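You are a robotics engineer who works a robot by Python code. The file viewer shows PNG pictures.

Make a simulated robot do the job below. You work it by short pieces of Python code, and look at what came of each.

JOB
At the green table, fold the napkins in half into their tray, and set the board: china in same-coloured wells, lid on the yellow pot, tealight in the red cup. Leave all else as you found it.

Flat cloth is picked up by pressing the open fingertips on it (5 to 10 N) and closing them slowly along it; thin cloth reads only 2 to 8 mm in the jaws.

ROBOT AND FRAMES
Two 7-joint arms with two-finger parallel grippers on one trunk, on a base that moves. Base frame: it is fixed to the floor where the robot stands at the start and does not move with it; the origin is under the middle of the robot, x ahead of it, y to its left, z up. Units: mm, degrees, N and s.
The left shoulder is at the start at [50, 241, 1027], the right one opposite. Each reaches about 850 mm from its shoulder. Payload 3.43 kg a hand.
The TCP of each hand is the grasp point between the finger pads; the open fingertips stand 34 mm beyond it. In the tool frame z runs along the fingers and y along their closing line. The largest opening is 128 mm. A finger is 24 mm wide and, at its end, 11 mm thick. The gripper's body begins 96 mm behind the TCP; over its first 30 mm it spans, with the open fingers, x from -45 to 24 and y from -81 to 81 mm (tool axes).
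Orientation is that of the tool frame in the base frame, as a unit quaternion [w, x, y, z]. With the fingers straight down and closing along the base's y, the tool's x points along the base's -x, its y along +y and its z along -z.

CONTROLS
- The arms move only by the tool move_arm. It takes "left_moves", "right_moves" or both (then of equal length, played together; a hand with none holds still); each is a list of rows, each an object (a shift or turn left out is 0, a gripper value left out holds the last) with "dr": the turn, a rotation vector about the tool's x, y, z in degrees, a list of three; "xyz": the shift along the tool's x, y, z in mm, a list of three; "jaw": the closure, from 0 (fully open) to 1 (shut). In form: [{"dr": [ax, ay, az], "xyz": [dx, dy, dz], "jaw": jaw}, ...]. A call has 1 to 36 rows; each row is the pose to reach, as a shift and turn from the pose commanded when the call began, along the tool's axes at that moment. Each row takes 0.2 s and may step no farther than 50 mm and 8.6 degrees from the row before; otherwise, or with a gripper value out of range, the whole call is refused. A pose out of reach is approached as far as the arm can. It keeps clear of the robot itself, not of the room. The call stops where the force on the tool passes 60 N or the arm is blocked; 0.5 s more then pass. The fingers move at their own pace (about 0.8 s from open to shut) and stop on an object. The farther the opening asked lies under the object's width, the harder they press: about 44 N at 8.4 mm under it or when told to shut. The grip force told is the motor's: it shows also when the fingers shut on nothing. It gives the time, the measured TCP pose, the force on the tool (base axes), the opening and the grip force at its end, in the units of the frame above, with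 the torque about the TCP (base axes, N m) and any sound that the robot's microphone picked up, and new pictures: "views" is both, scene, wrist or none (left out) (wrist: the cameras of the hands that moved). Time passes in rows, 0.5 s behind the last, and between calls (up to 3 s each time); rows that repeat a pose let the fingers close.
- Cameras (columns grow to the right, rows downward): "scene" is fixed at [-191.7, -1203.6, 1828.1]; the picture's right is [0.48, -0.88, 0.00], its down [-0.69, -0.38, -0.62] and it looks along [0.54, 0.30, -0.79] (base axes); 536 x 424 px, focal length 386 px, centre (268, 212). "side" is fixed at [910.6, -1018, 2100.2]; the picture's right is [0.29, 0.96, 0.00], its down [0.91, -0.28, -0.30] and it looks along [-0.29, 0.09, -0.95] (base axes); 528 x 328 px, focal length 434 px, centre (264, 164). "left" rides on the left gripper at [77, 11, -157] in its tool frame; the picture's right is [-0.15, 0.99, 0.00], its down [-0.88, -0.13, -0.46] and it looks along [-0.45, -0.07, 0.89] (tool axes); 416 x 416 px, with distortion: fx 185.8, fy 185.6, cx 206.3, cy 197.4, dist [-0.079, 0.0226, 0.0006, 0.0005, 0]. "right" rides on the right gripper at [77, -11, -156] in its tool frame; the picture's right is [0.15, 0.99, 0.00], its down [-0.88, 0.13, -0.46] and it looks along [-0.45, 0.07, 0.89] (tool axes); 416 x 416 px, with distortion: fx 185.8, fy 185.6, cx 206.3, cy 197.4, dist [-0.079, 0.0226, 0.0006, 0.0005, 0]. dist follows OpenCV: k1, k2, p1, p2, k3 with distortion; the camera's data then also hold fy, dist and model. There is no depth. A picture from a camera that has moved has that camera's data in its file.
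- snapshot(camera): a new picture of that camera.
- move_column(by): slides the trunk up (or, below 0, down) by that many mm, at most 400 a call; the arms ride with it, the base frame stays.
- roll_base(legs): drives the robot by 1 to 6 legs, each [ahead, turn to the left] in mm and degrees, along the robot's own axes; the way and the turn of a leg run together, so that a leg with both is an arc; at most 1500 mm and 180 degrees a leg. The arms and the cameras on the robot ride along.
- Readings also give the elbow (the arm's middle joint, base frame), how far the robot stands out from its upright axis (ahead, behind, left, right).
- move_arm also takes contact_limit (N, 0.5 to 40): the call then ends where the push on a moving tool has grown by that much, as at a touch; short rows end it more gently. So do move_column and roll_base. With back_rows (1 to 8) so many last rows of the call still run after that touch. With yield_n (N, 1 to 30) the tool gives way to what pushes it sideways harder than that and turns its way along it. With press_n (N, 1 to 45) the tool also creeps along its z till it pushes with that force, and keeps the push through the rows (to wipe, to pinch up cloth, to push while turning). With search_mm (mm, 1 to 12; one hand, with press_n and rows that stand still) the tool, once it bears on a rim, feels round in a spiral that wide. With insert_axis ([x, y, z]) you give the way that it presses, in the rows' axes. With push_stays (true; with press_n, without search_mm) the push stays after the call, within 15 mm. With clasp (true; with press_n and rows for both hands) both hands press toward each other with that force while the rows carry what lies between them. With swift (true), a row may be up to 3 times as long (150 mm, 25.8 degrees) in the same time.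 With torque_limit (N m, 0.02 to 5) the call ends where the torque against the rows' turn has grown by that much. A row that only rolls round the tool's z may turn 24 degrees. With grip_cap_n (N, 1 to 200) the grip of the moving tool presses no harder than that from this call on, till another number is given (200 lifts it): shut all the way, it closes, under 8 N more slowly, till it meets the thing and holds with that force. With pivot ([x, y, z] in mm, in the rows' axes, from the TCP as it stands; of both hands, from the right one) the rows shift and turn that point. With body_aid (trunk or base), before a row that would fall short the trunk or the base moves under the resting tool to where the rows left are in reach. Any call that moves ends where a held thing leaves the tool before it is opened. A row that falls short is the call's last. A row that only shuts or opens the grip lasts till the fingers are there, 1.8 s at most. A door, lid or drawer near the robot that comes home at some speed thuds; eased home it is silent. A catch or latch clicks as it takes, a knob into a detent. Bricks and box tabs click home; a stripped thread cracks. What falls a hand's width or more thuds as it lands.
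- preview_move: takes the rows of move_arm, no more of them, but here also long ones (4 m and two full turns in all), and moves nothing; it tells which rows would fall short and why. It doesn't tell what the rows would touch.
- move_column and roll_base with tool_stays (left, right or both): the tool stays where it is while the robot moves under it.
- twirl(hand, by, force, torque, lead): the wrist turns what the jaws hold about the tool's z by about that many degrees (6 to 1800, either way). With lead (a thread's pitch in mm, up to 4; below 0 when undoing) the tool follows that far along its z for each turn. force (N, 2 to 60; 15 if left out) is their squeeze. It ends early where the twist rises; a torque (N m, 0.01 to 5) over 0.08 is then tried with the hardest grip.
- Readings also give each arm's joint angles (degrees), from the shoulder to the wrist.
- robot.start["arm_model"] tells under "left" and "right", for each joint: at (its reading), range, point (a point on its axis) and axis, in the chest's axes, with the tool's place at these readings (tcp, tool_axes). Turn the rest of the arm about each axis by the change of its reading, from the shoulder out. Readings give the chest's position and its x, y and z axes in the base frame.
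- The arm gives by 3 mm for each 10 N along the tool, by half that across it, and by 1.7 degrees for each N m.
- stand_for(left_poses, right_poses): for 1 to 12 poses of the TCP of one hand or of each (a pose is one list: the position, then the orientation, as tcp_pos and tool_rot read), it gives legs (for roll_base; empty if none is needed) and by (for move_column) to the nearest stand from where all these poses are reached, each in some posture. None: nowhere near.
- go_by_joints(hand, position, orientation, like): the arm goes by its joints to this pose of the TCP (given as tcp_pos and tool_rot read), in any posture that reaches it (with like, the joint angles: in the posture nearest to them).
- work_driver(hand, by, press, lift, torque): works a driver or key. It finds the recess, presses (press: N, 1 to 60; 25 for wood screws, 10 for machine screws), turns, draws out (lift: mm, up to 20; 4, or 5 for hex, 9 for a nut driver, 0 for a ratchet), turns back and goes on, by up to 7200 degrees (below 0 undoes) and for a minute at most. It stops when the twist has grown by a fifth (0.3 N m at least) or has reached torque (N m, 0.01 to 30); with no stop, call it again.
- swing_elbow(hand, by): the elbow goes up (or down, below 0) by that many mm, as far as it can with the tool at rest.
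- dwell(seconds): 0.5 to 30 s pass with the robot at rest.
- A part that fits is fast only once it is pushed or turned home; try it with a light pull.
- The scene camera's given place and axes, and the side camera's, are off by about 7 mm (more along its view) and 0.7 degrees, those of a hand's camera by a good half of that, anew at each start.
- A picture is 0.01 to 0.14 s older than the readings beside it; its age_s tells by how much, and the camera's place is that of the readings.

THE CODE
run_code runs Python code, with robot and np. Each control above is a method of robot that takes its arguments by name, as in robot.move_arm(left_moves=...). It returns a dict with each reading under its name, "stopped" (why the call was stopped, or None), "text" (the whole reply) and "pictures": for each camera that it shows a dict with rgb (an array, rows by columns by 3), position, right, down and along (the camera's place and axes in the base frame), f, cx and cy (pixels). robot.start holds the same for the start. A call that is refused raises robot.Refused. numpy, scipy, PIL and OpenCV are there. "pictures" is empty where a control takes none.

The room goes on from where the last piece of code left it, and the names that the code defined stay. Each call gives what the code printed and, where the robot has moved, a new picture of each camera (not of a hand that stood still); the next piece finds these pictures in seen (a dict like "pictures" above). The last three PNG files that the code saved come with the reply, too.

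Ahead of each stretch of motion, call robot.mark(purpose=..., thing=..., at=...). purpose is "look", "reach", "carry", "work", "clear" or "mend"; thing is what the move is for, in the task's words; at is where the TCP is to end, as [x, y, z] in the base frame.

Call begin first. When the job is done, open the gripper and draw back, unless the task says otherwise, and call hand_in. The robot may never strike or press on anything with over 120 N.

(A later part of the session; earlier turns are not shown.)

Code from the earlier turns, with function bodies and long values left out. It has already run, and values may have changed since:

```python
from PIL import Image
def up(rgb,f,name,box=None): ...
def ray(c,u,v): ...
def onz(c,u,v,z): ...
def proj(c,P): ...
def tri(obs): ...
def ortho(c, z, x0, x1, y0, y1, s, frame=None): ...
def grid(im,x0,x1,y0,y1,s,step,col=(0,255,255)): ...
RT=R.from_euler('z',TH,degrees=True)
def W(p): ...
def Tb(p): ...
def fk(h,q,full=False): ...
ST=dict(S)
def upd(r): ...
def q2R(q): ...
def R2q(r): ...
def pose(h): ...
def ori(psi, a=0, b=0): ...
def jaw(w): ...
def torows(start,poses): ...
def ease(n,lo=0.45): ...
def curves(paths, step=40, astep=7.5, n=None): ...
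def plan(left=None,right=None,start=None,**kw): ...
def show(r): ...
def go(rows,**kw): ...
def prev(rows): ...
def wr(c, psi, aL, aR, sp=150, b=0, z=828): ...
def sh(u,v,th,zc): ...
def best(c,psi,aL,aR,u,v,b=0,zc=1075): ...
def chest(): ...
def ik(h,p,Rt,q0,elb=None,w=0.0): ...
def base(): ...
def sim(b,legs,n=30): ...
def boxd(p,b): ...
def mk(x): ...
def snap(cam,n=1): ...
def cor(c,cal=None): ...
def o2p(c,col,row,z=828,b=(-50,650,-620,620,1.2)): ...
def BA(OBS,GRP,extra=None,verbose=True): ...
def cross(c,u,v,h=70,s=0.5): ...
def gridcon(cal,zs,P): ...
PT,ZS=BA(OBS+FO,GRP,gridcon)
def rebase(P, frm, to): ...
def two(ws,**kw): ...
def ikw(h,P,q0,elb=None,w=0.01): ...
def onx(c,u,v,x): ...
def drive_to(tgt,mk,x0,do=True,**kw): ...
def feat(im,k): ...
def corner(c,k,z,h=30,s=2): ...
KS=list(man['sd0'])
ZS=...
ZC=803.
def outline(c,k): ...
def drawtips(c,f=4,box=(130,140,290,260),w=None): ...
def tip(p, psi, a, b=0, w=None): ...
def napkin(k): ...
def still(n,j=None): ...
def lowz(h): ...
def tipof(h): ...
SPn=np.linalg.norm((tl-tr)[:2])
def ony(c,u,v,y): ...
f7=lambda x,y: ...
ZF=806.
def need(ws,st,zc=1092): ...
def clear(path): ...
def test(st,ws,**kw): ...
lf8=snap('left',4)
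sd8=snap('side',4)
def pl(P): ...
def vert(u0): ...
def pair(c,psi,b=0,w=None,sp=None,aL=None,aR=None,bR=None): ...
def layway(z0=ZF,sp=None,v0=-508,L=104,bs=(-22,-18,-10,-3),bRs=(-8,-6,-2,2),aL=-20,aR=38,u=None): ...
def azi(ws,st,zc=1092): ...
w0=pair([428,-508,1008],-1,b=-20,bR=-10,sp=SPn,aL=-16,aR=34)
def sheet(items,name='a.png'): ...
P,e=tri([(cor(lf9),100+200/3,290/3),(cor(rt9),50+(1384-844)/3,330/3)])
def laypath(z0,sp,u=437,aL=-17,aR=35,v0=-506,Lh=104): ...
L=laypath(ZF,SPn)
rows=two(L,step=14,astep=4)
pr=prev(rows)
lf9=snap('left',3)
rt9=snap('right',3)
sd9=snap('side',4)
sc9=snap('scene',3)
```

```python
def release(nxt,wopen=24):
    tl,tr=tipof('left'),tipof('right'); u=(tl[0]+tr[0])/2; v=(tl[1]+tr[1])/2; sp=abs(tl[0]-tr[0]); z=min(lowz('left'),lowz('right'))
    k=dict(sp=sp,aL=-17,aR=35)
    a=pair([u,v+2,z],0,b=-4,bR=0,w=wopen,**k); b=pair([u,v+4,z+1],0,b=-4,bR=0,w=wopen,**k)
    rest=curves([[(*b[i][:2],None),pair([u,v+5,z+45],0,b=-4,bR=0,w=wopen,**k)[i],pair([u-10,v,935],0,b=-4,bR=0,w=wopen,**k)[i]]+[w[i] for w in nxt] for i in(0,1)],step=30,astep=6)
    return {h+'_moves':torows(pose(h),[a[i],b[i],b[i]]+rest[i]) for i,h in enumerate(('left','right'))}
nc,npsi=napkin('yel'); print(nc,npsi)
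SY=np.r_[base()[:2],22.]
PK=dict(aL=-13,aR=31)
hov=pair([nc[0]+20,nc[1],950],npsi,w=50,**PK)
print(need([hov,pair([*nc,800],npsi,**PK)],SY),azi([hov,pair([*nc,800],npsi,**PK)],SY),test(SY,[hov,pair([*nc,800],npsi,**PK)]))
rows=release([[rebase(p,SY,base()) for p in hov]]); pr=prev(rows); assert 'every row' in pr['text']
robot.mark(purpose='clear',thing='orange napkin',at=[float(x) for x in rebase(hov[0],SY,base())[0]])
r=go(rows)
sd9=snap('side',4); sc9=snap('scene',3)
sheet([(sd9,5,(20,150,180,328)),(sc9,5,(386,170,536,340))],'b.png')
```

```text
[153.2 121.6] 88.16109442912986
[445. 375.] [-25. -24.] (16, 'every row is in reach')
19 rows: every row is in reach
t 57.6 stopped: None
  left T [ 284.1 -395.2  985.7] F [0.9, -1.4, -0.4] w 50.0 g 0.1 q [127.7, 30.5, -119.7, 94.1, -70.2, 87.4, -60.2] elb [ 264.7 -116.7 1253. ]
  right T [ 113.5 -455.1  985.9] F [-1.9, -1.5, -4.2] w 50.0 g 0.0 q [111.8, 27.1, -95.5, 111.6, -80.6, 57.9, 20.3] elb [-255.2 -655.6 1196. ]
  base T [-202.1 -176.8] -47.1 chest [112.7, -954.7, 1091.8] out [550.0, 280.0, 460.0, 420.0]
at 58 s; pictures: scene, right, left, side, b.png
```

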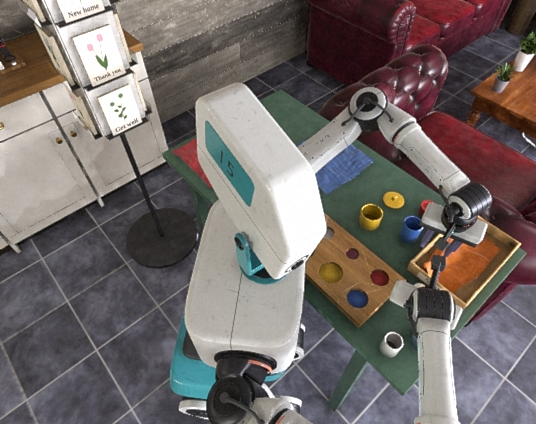

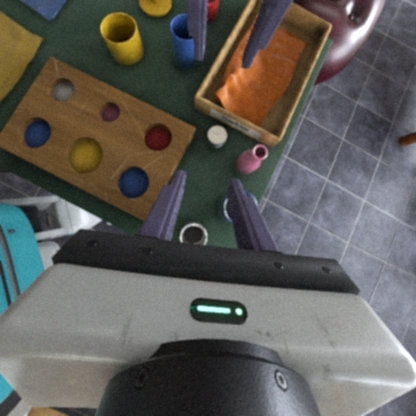

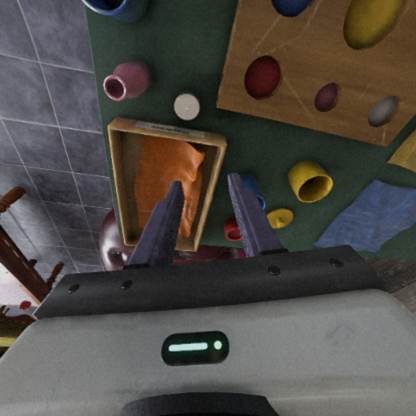

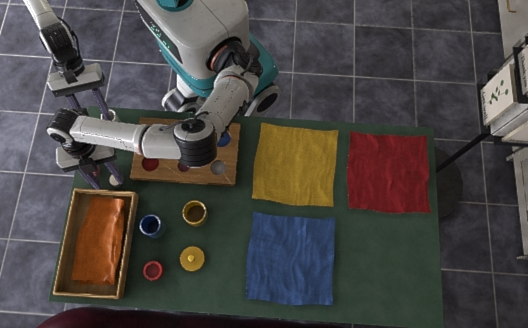

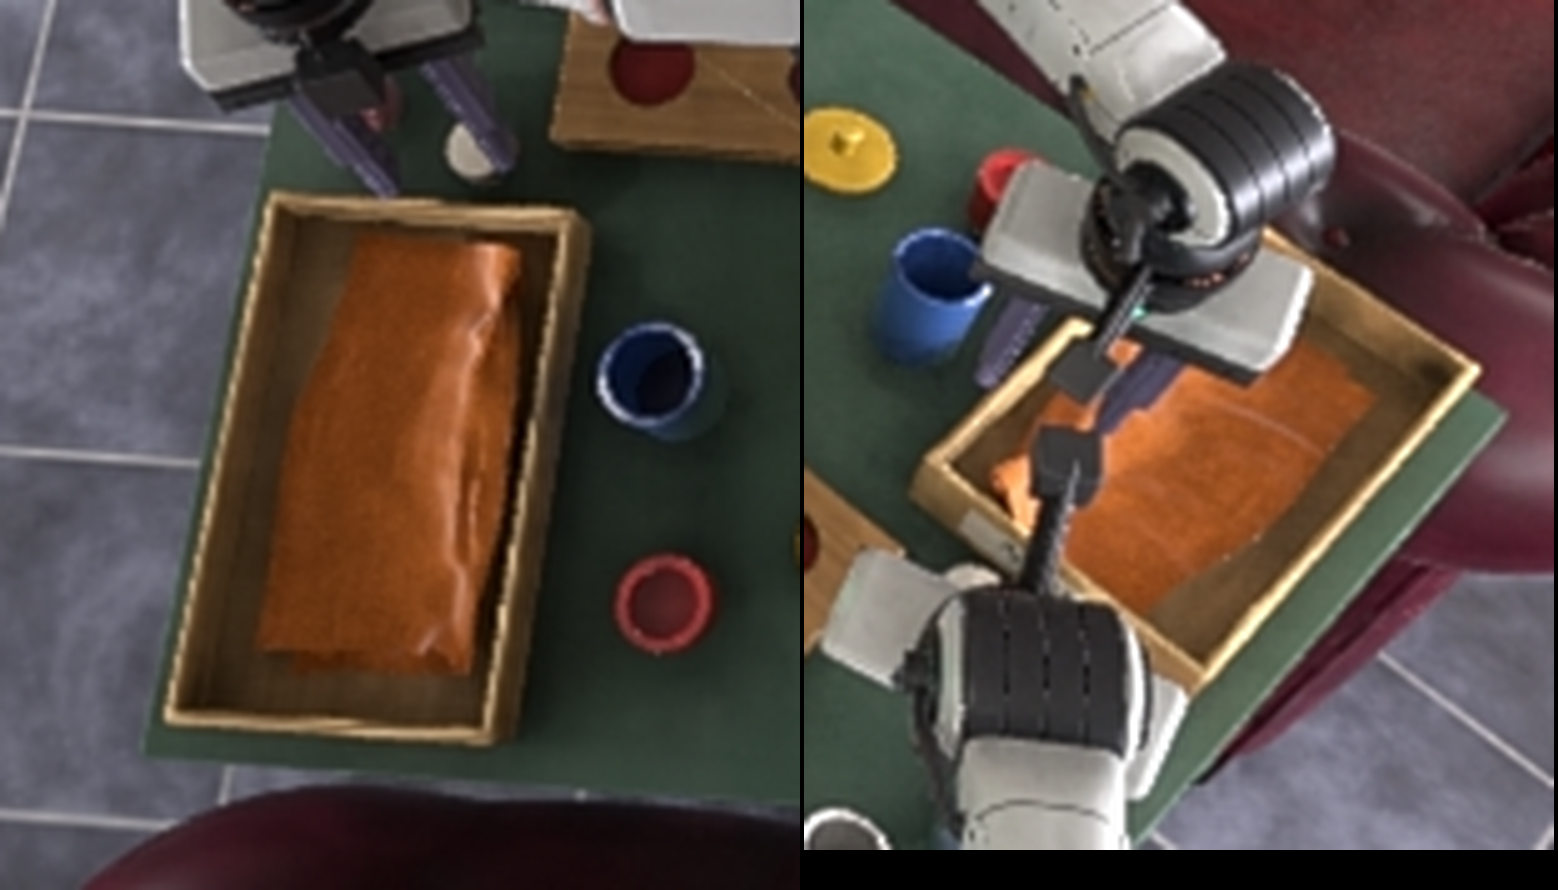

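```python
lfA=snap('left',6); rtA=snap('right',6)
robot.mark(purpose='reach',thing='yellow napkin',at=[float(x) for x in hov[0][0]])
legs=[[0,round(float(SY[2]-base()[2]),1)]]; print(legs,clear(sim(base(),legs)))
r=upd(robot.roll_base(legs=legs)); show(r)
lfB=snap('left',5); rtB=snap('right',5); sdB=snap('side',6); scB=snap('scene',6)
b=(270,610,-560,-330,2.2)
Image.fromarray(np.hstack([grid(ortho(cor(c_),810,*b,frame=W),*b,50) for c_ in(sdB,scB,lfA)])).save('a.png')
```

```text
[[0, 69.1]] {'rack': 345, 'torso': 23, 'knee': 47, 'pelvis': 78, 'torso_u': -26, 'rear_u': -502}
t 61.1 stopped: None
  left T [164.7 210.  985.4] F [0.6, 0.3, 0.8] w 50.0 g 0.1 q [127.6, 30.9, -119.5, 94.2, -70.2, 87.3, -60.3] elb [-106.   286.2 1252. ]
  right T [164.1  29.7 985.4] F [0.7, -3.6, -1.0] w 50.0 g 0.0 q [111.6, 27.0, -95.4, 111.6, -80.5, 57.8, 19.9] elb [ 232.4 -384.4 1195. ]
  base T [-204.6 -180.5] 23.6 chest [112.7, -954.9, 1091.8] out [550.0, 280.0, 460.0, 420.0]
at 61 s; pictures: scene, right, left, side, a.png
```

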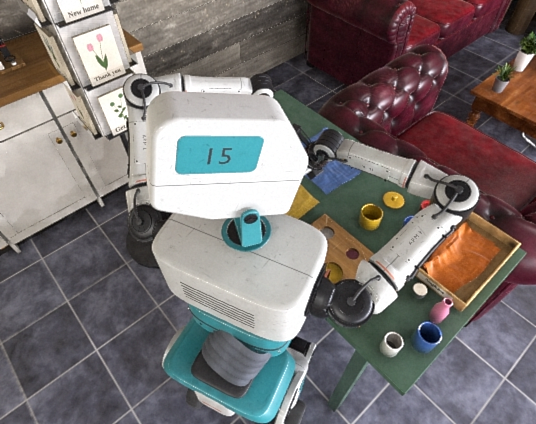

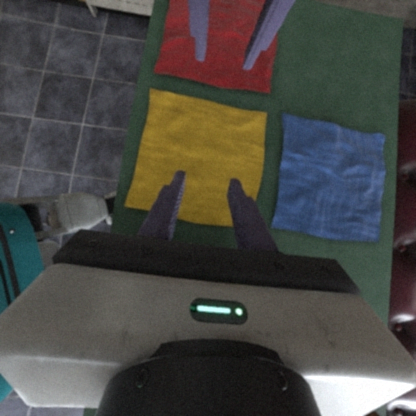

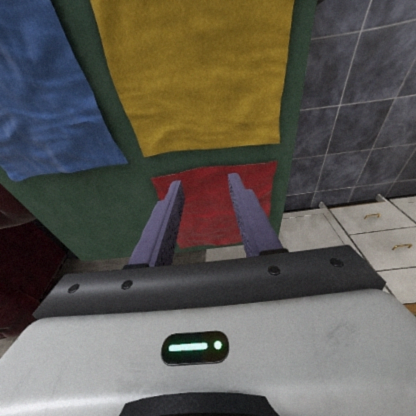

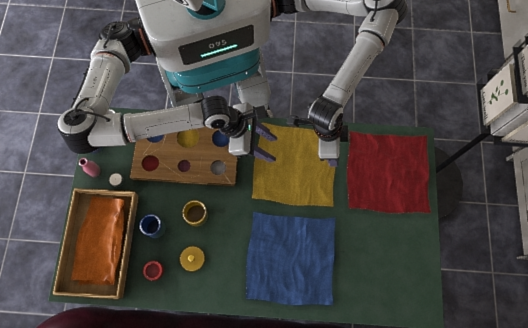

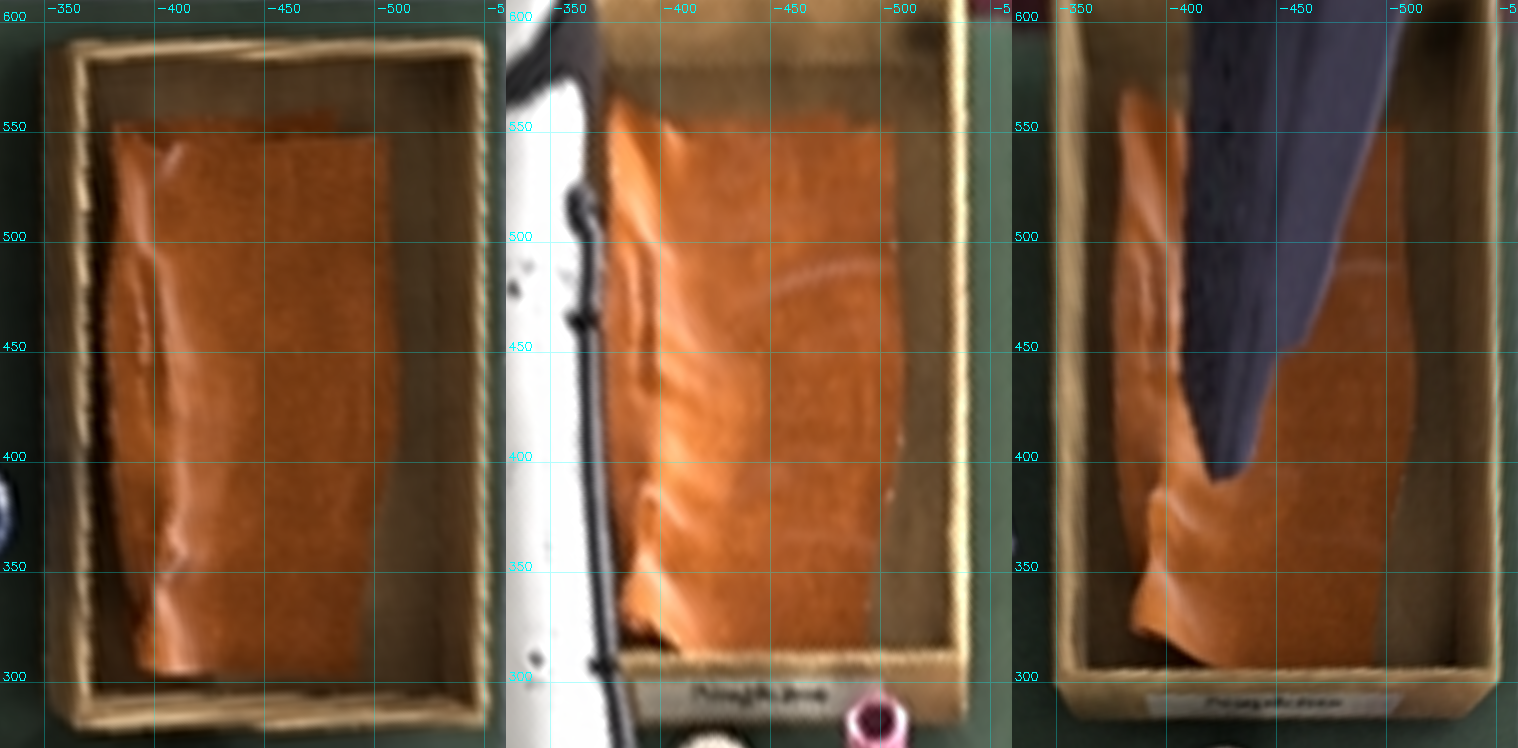

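```python
def roll_dz(h):
    p,r_=pose(h); y=r_.apply([0,1,0]); return round(float(y[2]*60*np.sign(RT.inv().apply(y)[0])),2)
def down_to(k,shift=2.0,PK=PK):
    nc,npsi=napkin(k); n=np.array([np.sin(np.radians(npsi)),-np.cos(np.radians(npsi))]); d=np.array([-n[1],n[0]]); c=nc+n*shift+d*0
    ws=[pair([c[0],c[1],850],npsi,w=50,**PK),pair([*c,804],npsi,w=50,**PK)]
    rows=two(ws,step=28); pr=prev(rows); assert 'every row' in pr['text']
    robot.mark(purpose='reach',thing={'yel':'yellow','red':'red','blu':'blue'}[k]+' napkin',at=[float(x) for x in ws[-1][0][0]])
    r=go(rows); print('low',lowz('left'),lowz('right'),'far-near dz',roll_dz('left'),roll_dz('right'))
def pinch(k):
    robot.mark(purpose='work',thing={'yel':'yellow','red':'red','blu':'blue'}[k]+' napkin',at=[float(x) for x in ST['left_tcp_pos']])
    cl=still(5)+[{'xyz':[0,0,0],'jaw':jaw(w)} for w in(45,40,35,30,25,20,14,7,0,0)]
    r=go(dict(left_moves=cl,right_moves=cl),press_n=9.5); print('low',lowz('left'),lowz('right'),'far-near dz',roll_dz('left'),roll_dz('right'),tipof('left'),tipof('right'))
    nc,npsi=napkin(k); b=(nc[0]-160,nc[0]+160,nc[1]-160,nc[1]+160,2.2)
    Image.fromarray(np.hstack([grid(ortho(cor(snap(c_,3)),ZC,*b,frame=W),*b,50) for c_ in('left','right')])).save('a.png')
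for k in KS[12:]:
    for c in(lfB,rtB):
        uv,im=corner(c,k,ZS['tab'])
        if uv is not None: print(k,c['name'],Tb(onz(cor(c),*uv,ZS['tab']))-Tb(PT[k]))
down_to('yel'); pinch('yel')
```

```text
yelFL left [-0.4 -1.1  1.1]
yelFL right [ 0.  -0.4  1.1]
yelNR right [-0.1 -0.2  0.5]
yelNL left [-0.2 -0.4  0. ]
yelNL right [ 0.2 -0.3  0. ]
7 rows: every row is in reach
t 62.9 stopped: None
  left T [157.5 198.7 839.4] F [0.3, -0.1, 0.9] w 50.0 g 0.2 q [114.7, 29.3, -126.8, 101.3, -83.0, 71.7, -50.3] elb [ -72.4  293.6 1197. ]
  right T [151.1  19.2 839.1] F [1.0, -2.1, -0.2] w 50.0 g 0.0 q [98.6, 25.9, -108.7, 117.9, -108.3, 46.3, 35.5] elb [ 248.  -372.1 1128. ]
  base T [-204.6 -180.5] 23.6 chest [112.6, -954.7, 1091.7] out [540.0, 280.0, 450.0, 420.0]
low 803.5471010464944 803.7556095571492 far-near dz 0.02 -0.04
t 72.8 stopped: None
  left T [157.5 199.4 836.7] F [-0.9, -1.2, 8.1] w 6.8 g 4.8 q [114.0, 29.5, -126.7, 101.0, -83.4, 71.5, -50.6] elb [ -71.8  294.9 1194. ]
  right T [151.9  24.9 836.4] F [-2.0, -6.4, 9.8] w 1.9 g 39.1 q [97.3, 25.1, -108.3, 116.9, -109.8, 46.4, 36.1] elb [ 248.5 -367.6 1122. ]
  base T [-204.6 -180.5] 23.6 chest [111.3, -955.3, 1091.7] out [540.0, 280.0, 450.0, 420.0]
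low 800.8617840251709 801.1261877577323 far-near dz 0.03 0.31 [157.7 207.1 803.6] [152.6  42.7 807.4]
at 73 s; pictures: scene, right, left, side, a.png
```

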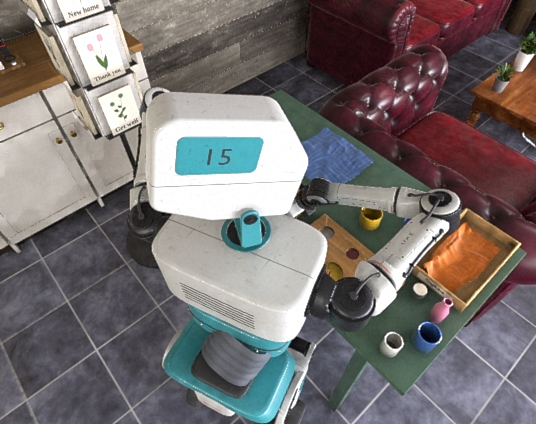

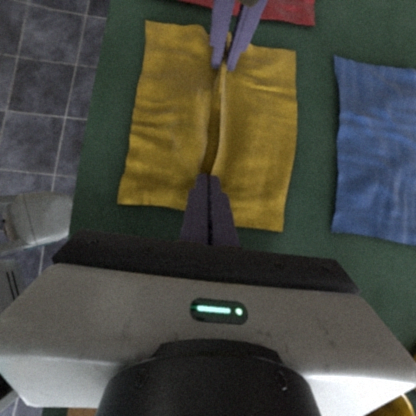

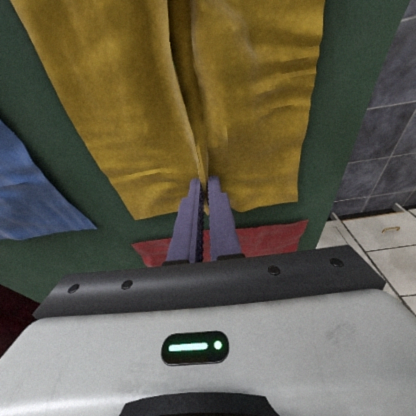

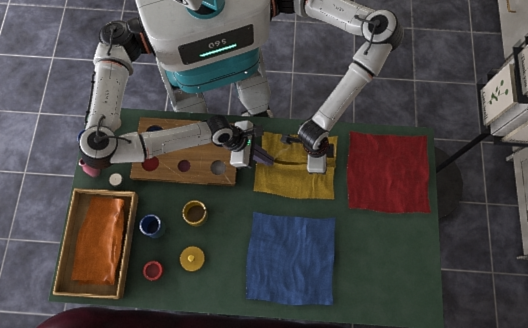

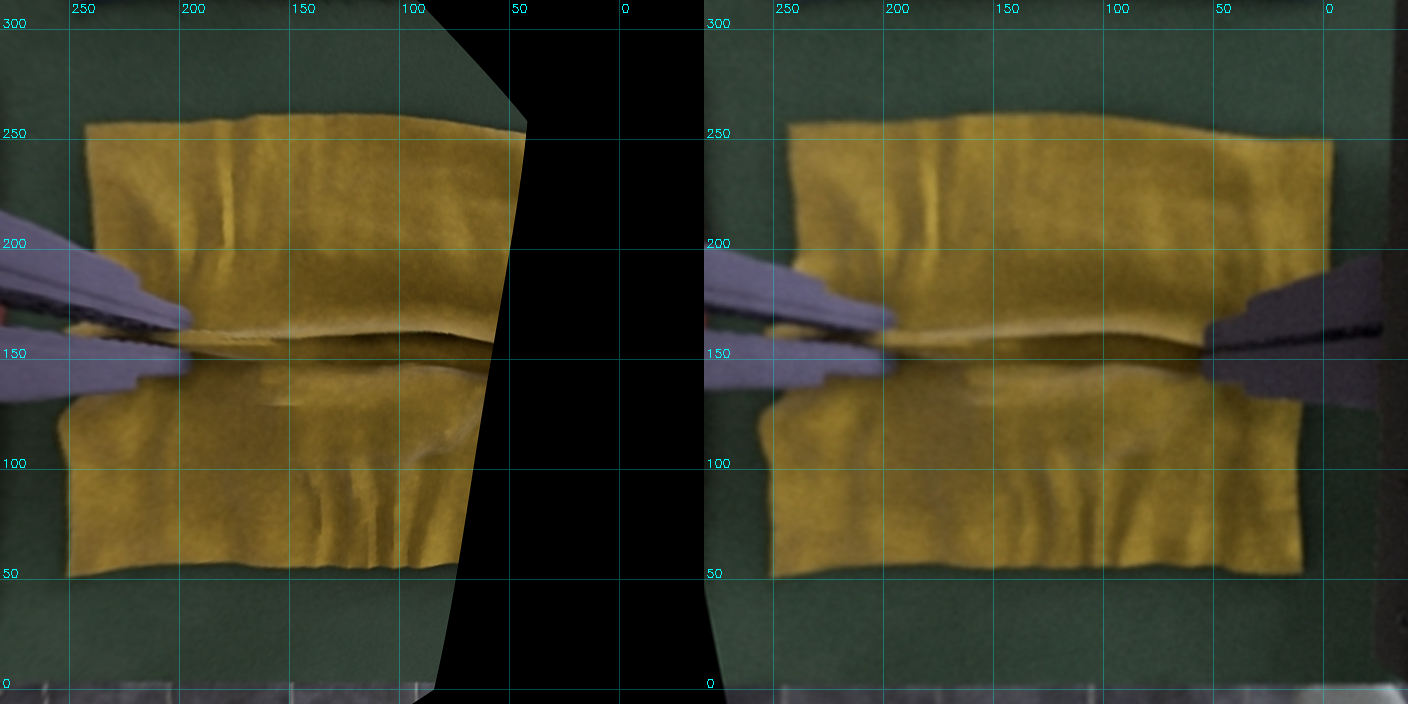

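```python
r=robot.snapshot(camera='left'); print(r['text'])
sheet([(snap('left',3),3,(80,0,330,280)),(snap('right',3),3,(90,0,340,280))],'a.png')
```

```text
taken
at 73 s; pictures: a.png
```

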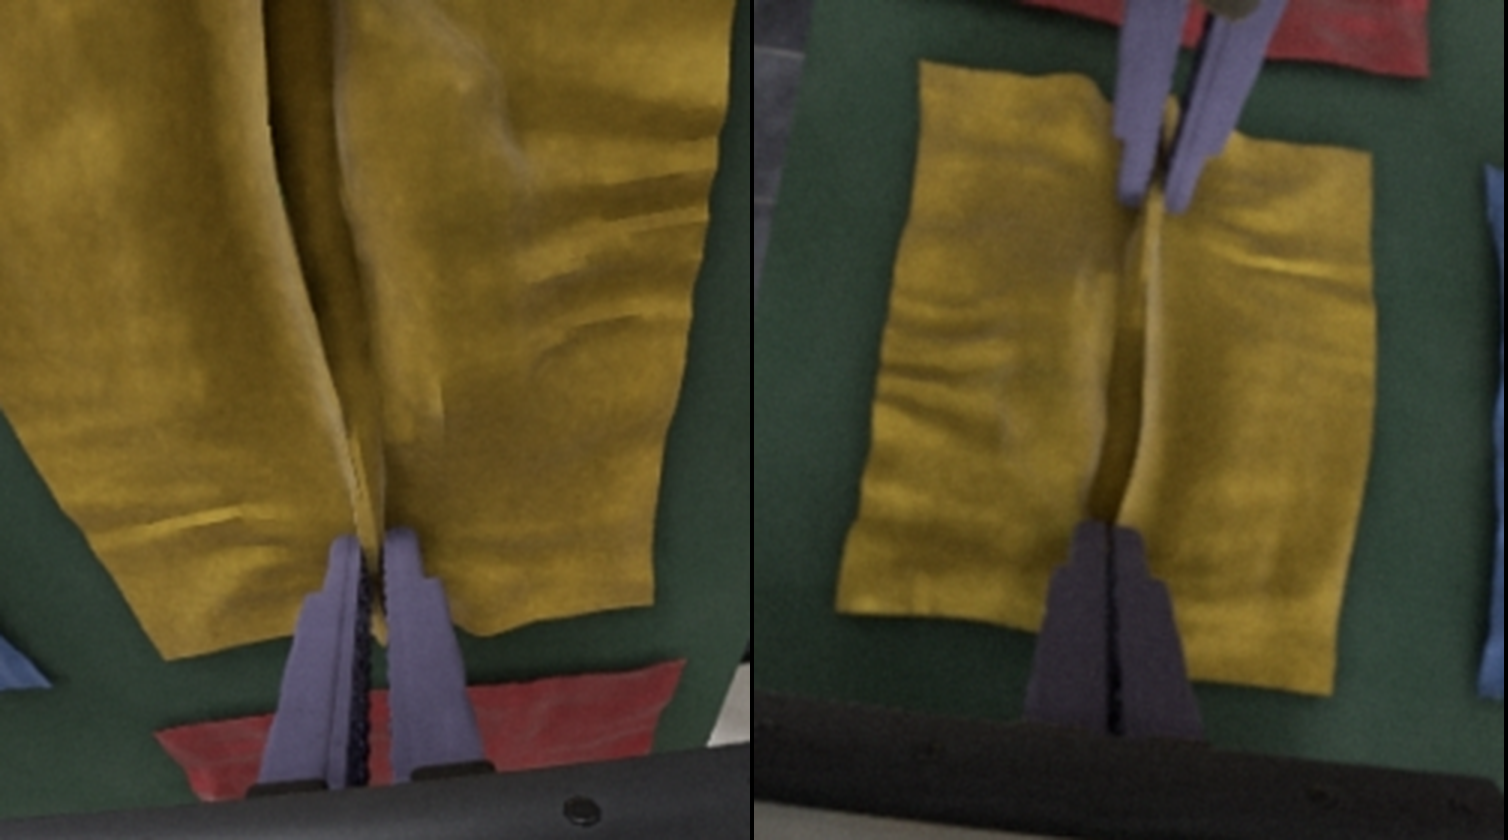

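```python
def held():
    tl,tr=tipof('left'),tipof('right'); return (tl+tr)/2,np.degrees(np.arctan2(*(tl-tr)[[1,0]])),np.linalg.norm((tl-tr)[:2])
cc,ps,SPn=held(); print(cc,ps,SPn)
ws=[pair([cc[0],cc[1],z],ps,sp=SPn,**PK) for z in(802.5,804,809,818)]
rows={h+'_moves':torows(pose(h),[w[i] for w in ws]) for i,h in enumerate(('left','right'))}
robot.mark(purpose='work',thing='yellow napkin',at=[float(x) for x in ws[-1][0][0]])
r=go(rows)
sheet([(snap('left',3),3,(80,0,330,280)),(snap('right',3),3,(90,0,340,280))],'a.png')
```

```text
[155.2 124.9 805.5] 88.21140199391647 164.44271551585487
t 74.2 stopped: None
  left T [157.4 200.7 848.9] F [0.0, 0.0, 0.1] w 2.2 g 39.2 q [115.4, 30.1, -125.9, 101.3, -82.3, 72.9, -51.3] elb [ -76.3  295.3 1200.1]
  right T [151.9  25.3 847.1] F [-1.1, -2.3, -2.0] w 1.9 g 39.2 q [98.8, 24.8, -107.0, 116.6, -105.7, 48.0, 34.3] elb [ 248.1 -366.7 1130. ]
  base T [-204.6 -180.5] 23.6 chest [112.6, -954.6, 1091.7] out [540.0, 280.0, 450.0, 420.0]
at 74 s; pictures: scene, right, left, side, a.png
```

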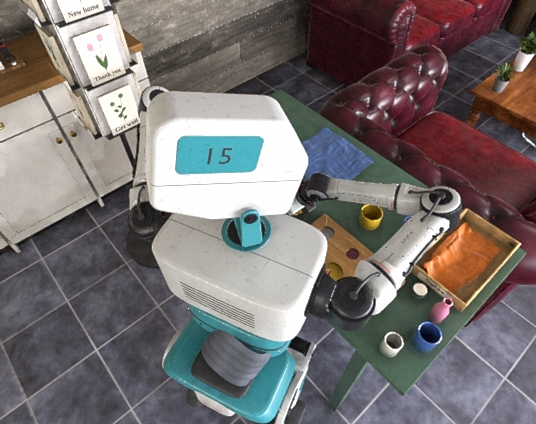

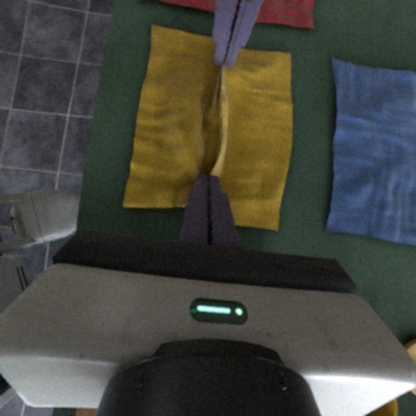

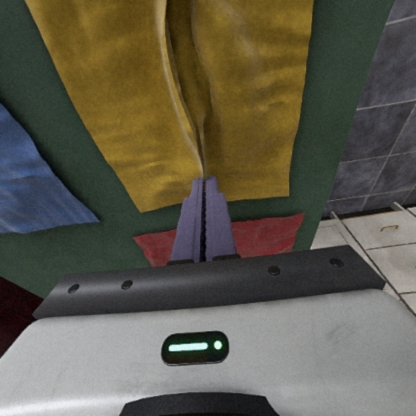

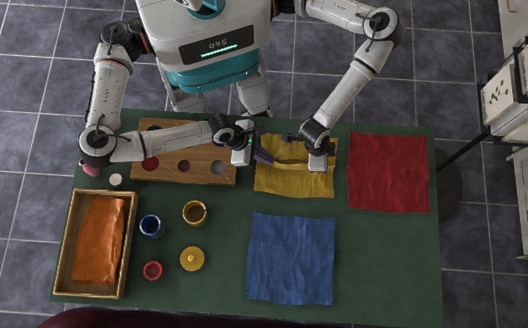

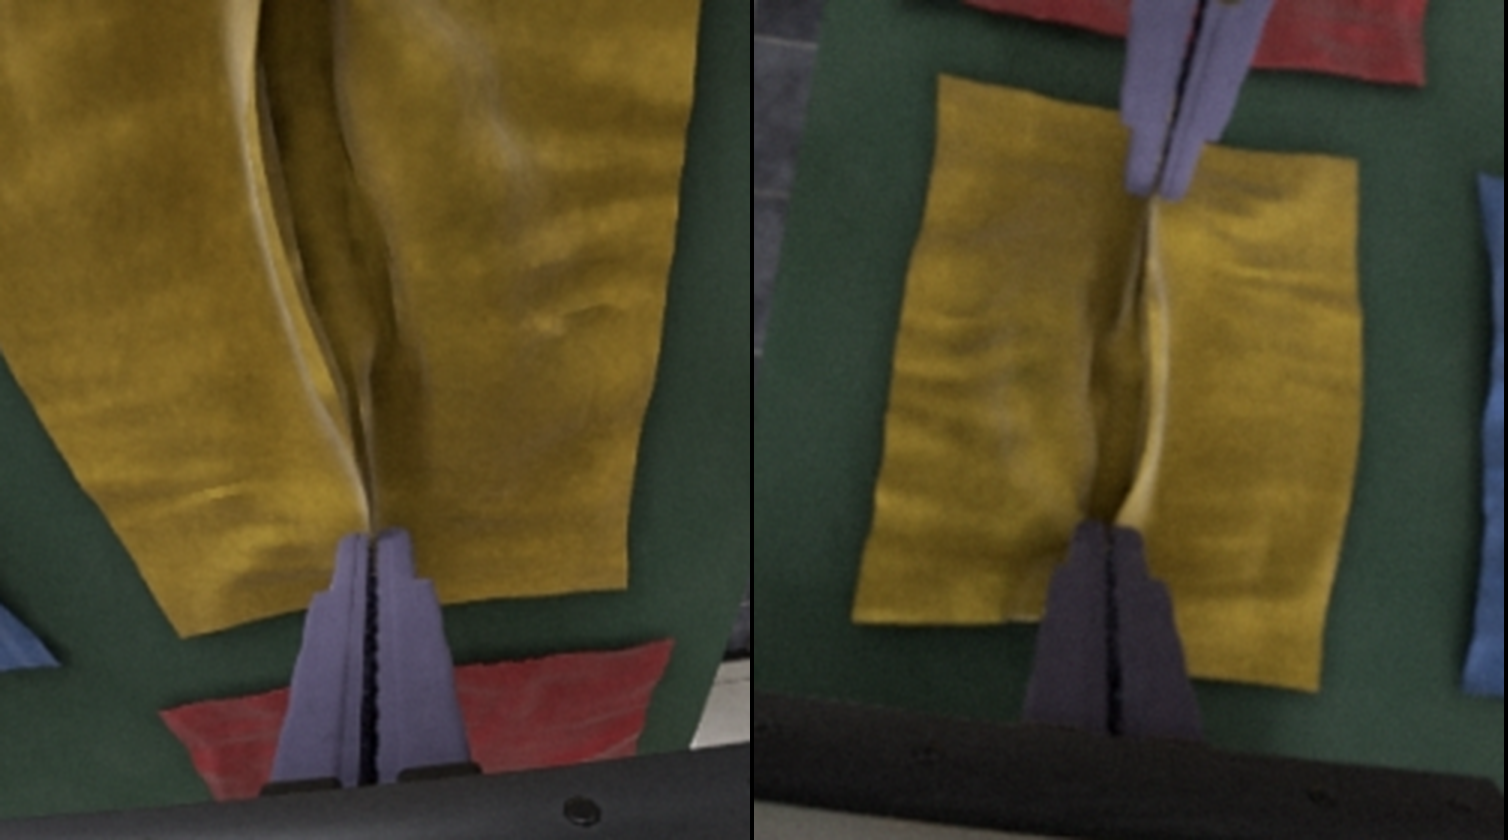

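```python
def lift(k,stand_next):
    cc,ps,sp=held(); ov=pair([437,-490,1002],0,b=-18,bR=-8,sp=sp,aL=-17,aR=35)
    ws=[pair([cc[0],cc[1],870],ps,sp=sp,**PK),pair([cc[0],cc[1],925],ps,sp=sp,**PK),[rebase(p,stand_next,base()) for p in ov]]
    rows=two(ws,step=24,astep=5); pr=prev(rows); assert 'every row' in pr['text']
    robot.mark(purpose='work',thing=k+' napkin',at=[float(x) for x in ws[-1][0][0]])
    r=go(rows); return ov
STR=np.r_[base()[:2],-47.]
ov=lift('yellow',STR)
sheet([(snap('left',3),3,(80,0,330,280)),(snap('right',3),3,(90,0,340,280))],'a.png')
sheet([(snap('side',3),5,(200,130,380,300)),(snap('scene',3),5,(220,30,360,200))],'b.png')
```

```text
23 rows: every row is in reach
t 79.3 stopped: None
  left T [ 314.1  396.  1034.8] F [0.5, -0.3, 1.2] w 2.2 g 38.3 q [113.5, 27.6, -111.1, 43.5, -75.1, 74.7, -115.9] elb [ -62.9  285.4 1198. ]
  right T [ 261.6  227.2 1035.5] F [1.3, -1.4, -3.8] w 1.9 g 39.5 q [110.9, -11.8, -96.1, 53.1, -85.9, 63.0, 18.7] elb [ 163.2 -190.3 1197. ]
  base T [-204.6 -180.5] 23.6 chest [112.5, -954.7, 1092.1] out [730.0, 280.0, 430.0, 300.0]
at 80 s; pictures: scene, right, left, side, a.png, b.png
```

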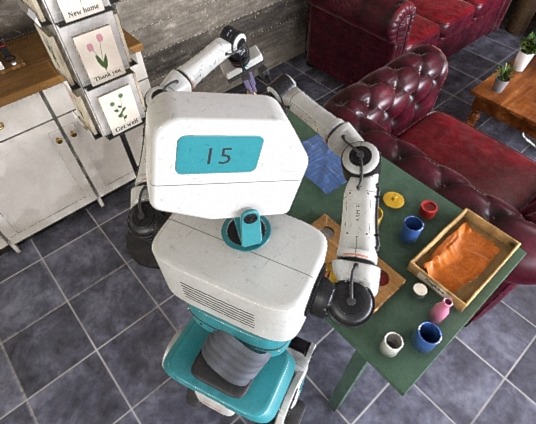

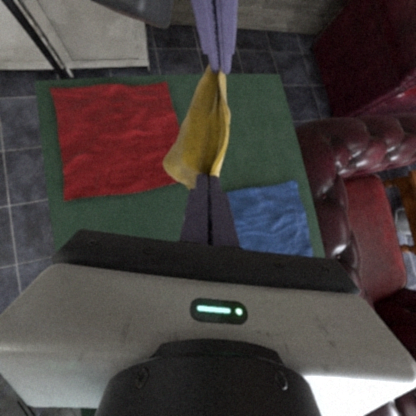

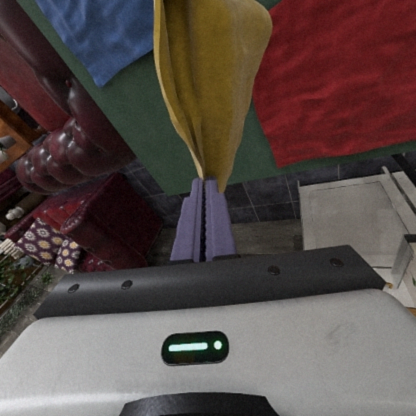

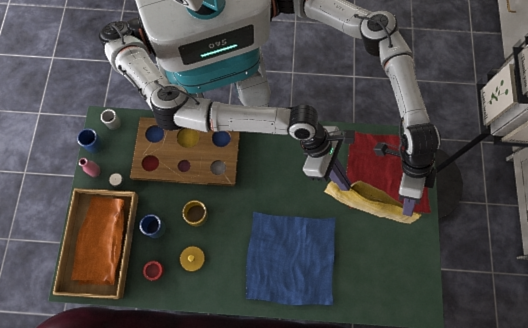

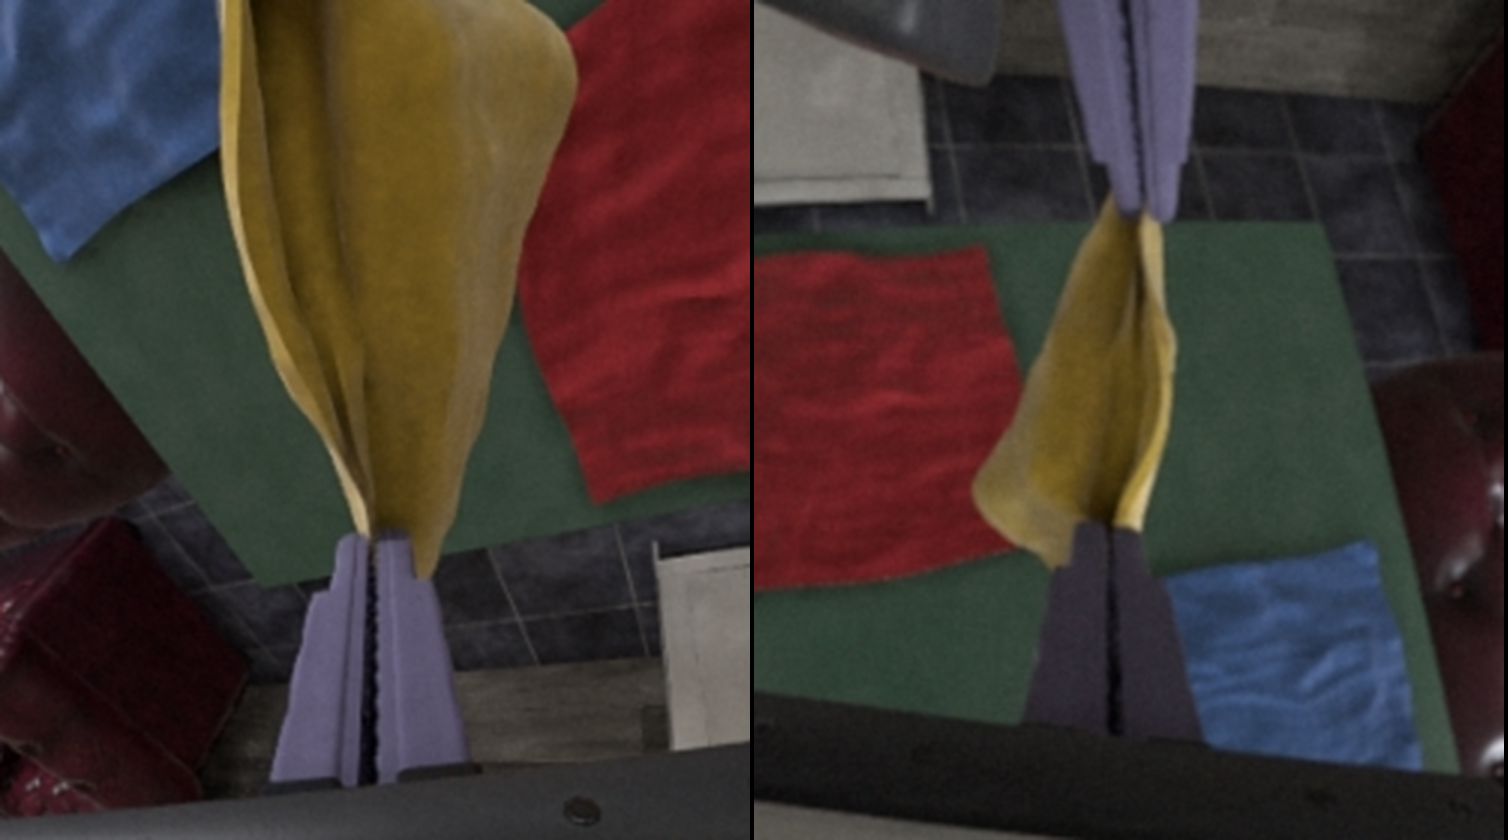

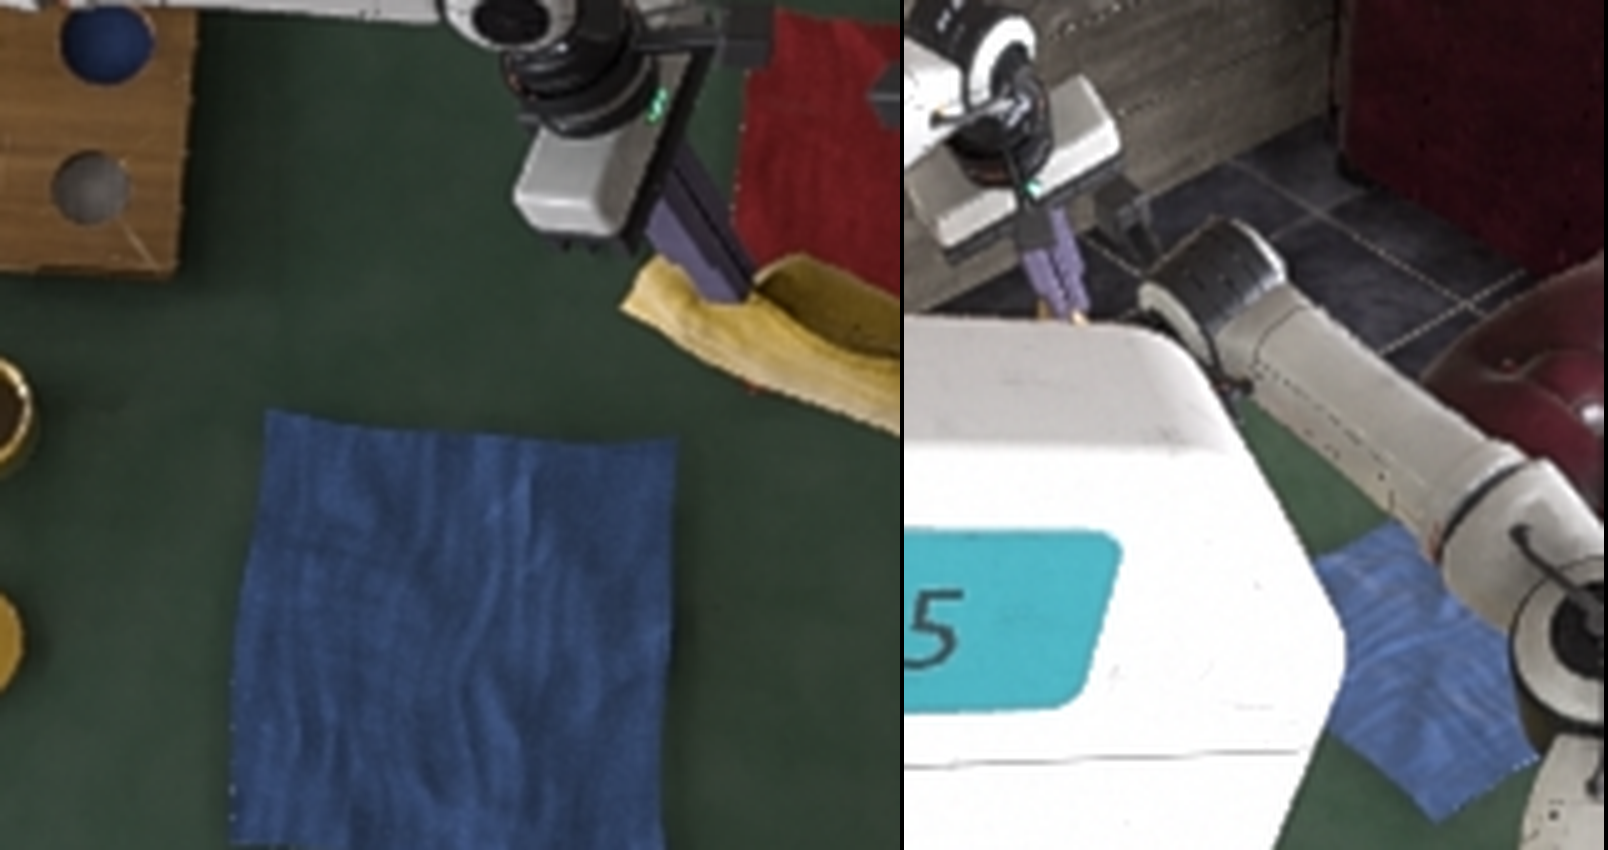

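```python
robot.mark(purpose='carry',thing='yellow napkin',at=[float(x) for x in ov[0][0]])
legs=[[0,round(float(-45.5-base()[2]),1)]]
r=upd(robot.roll_base(legs=legs)); show(r)
SPn=168.
L0=pair([440,-506,962],0,b=-21,bR=-8,sp=SPn,aL=-17,aR=35)
L=laypath(ZF+10,SPn,u=440)
print(need([L0]+L,base()),azi([L0]+L,base()),test(base(),[L0]+L,step=14,astep=4))
rows=two([L0],step=18,astep=4); pr=prev(rows); assert 'every row' in pr['text']
r=go(rows); print(tipof('left'),tipof('right'))
lf9=snap('left',3); rt9=snap('right',3); sd9=snap('side',4); sc9=snap('scene',3)
sheet([(lf9,3,(100,0,380,280)),(rt9,3,(50,0,300,280))],'a.png'); sheet([(sd9,5,(0,150,160,328)),(sc9,5,(386,170,536,340))],'b.png')
```

```text
t 83.5 stopped: None
  left T [ 509.  -474.4 1034.2] F [-0.1, -1.7, 0.3] w 2.2 g 38.7 q [113.4, 27.7, -111.0, 43.5, -75.0, 74.7, -116.2] elb [ 280.1 -154.6 1198. ]
  right T [ 332.6 -481.5 1035.2] F [-3.0, -0.7, -3.3] w 1.9 g 39.1 q [110.9, -11.8, -96.0, 53.0, -85.9, 63.0, 18.6] elb [ -93.3 -526.9 1197. ]
  base T [-202.3 -179.9] -47.2 chest [113.0, -954.5, 1092.1] out [730.0, 280.0, 430.0, 300.0]
[579. 563.] [14. 13. 13. 15. 17. 19.] (16, 'every row is in reach')
3 rows: every row is in reach
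t 86.4 stopped: None
  left T [ 514.6 -493.8  996.1] F [-0.5, -1.3, 1.1] w 2.2 g 38.3 q [108.9, 27.7, -110.3, 43.8, -75.8, 68.2, -114.9] elb [ 285.4 -160.1 1177. ]
  right T [ 336.5 -502.   996.3] F [0.3, -1.1, -2.6] w 1.9 g 39.2 q [106.7, -10.3, -98.4, 53.6, -88.1, 59.2, 18.1] elb [ -93.1 -538.6 1176. ]
  base T [-202.3 -179.9] -47.3 chest [112.7, -954.7, 1092.1] out [750.0, 280.0, 430.0, 300.0]
[ 524.3 -505.5  965.7] [ 356.1 -505.8  968.8]
at 87 s; pictures: scene, right, left, side, a.png, b.png
```

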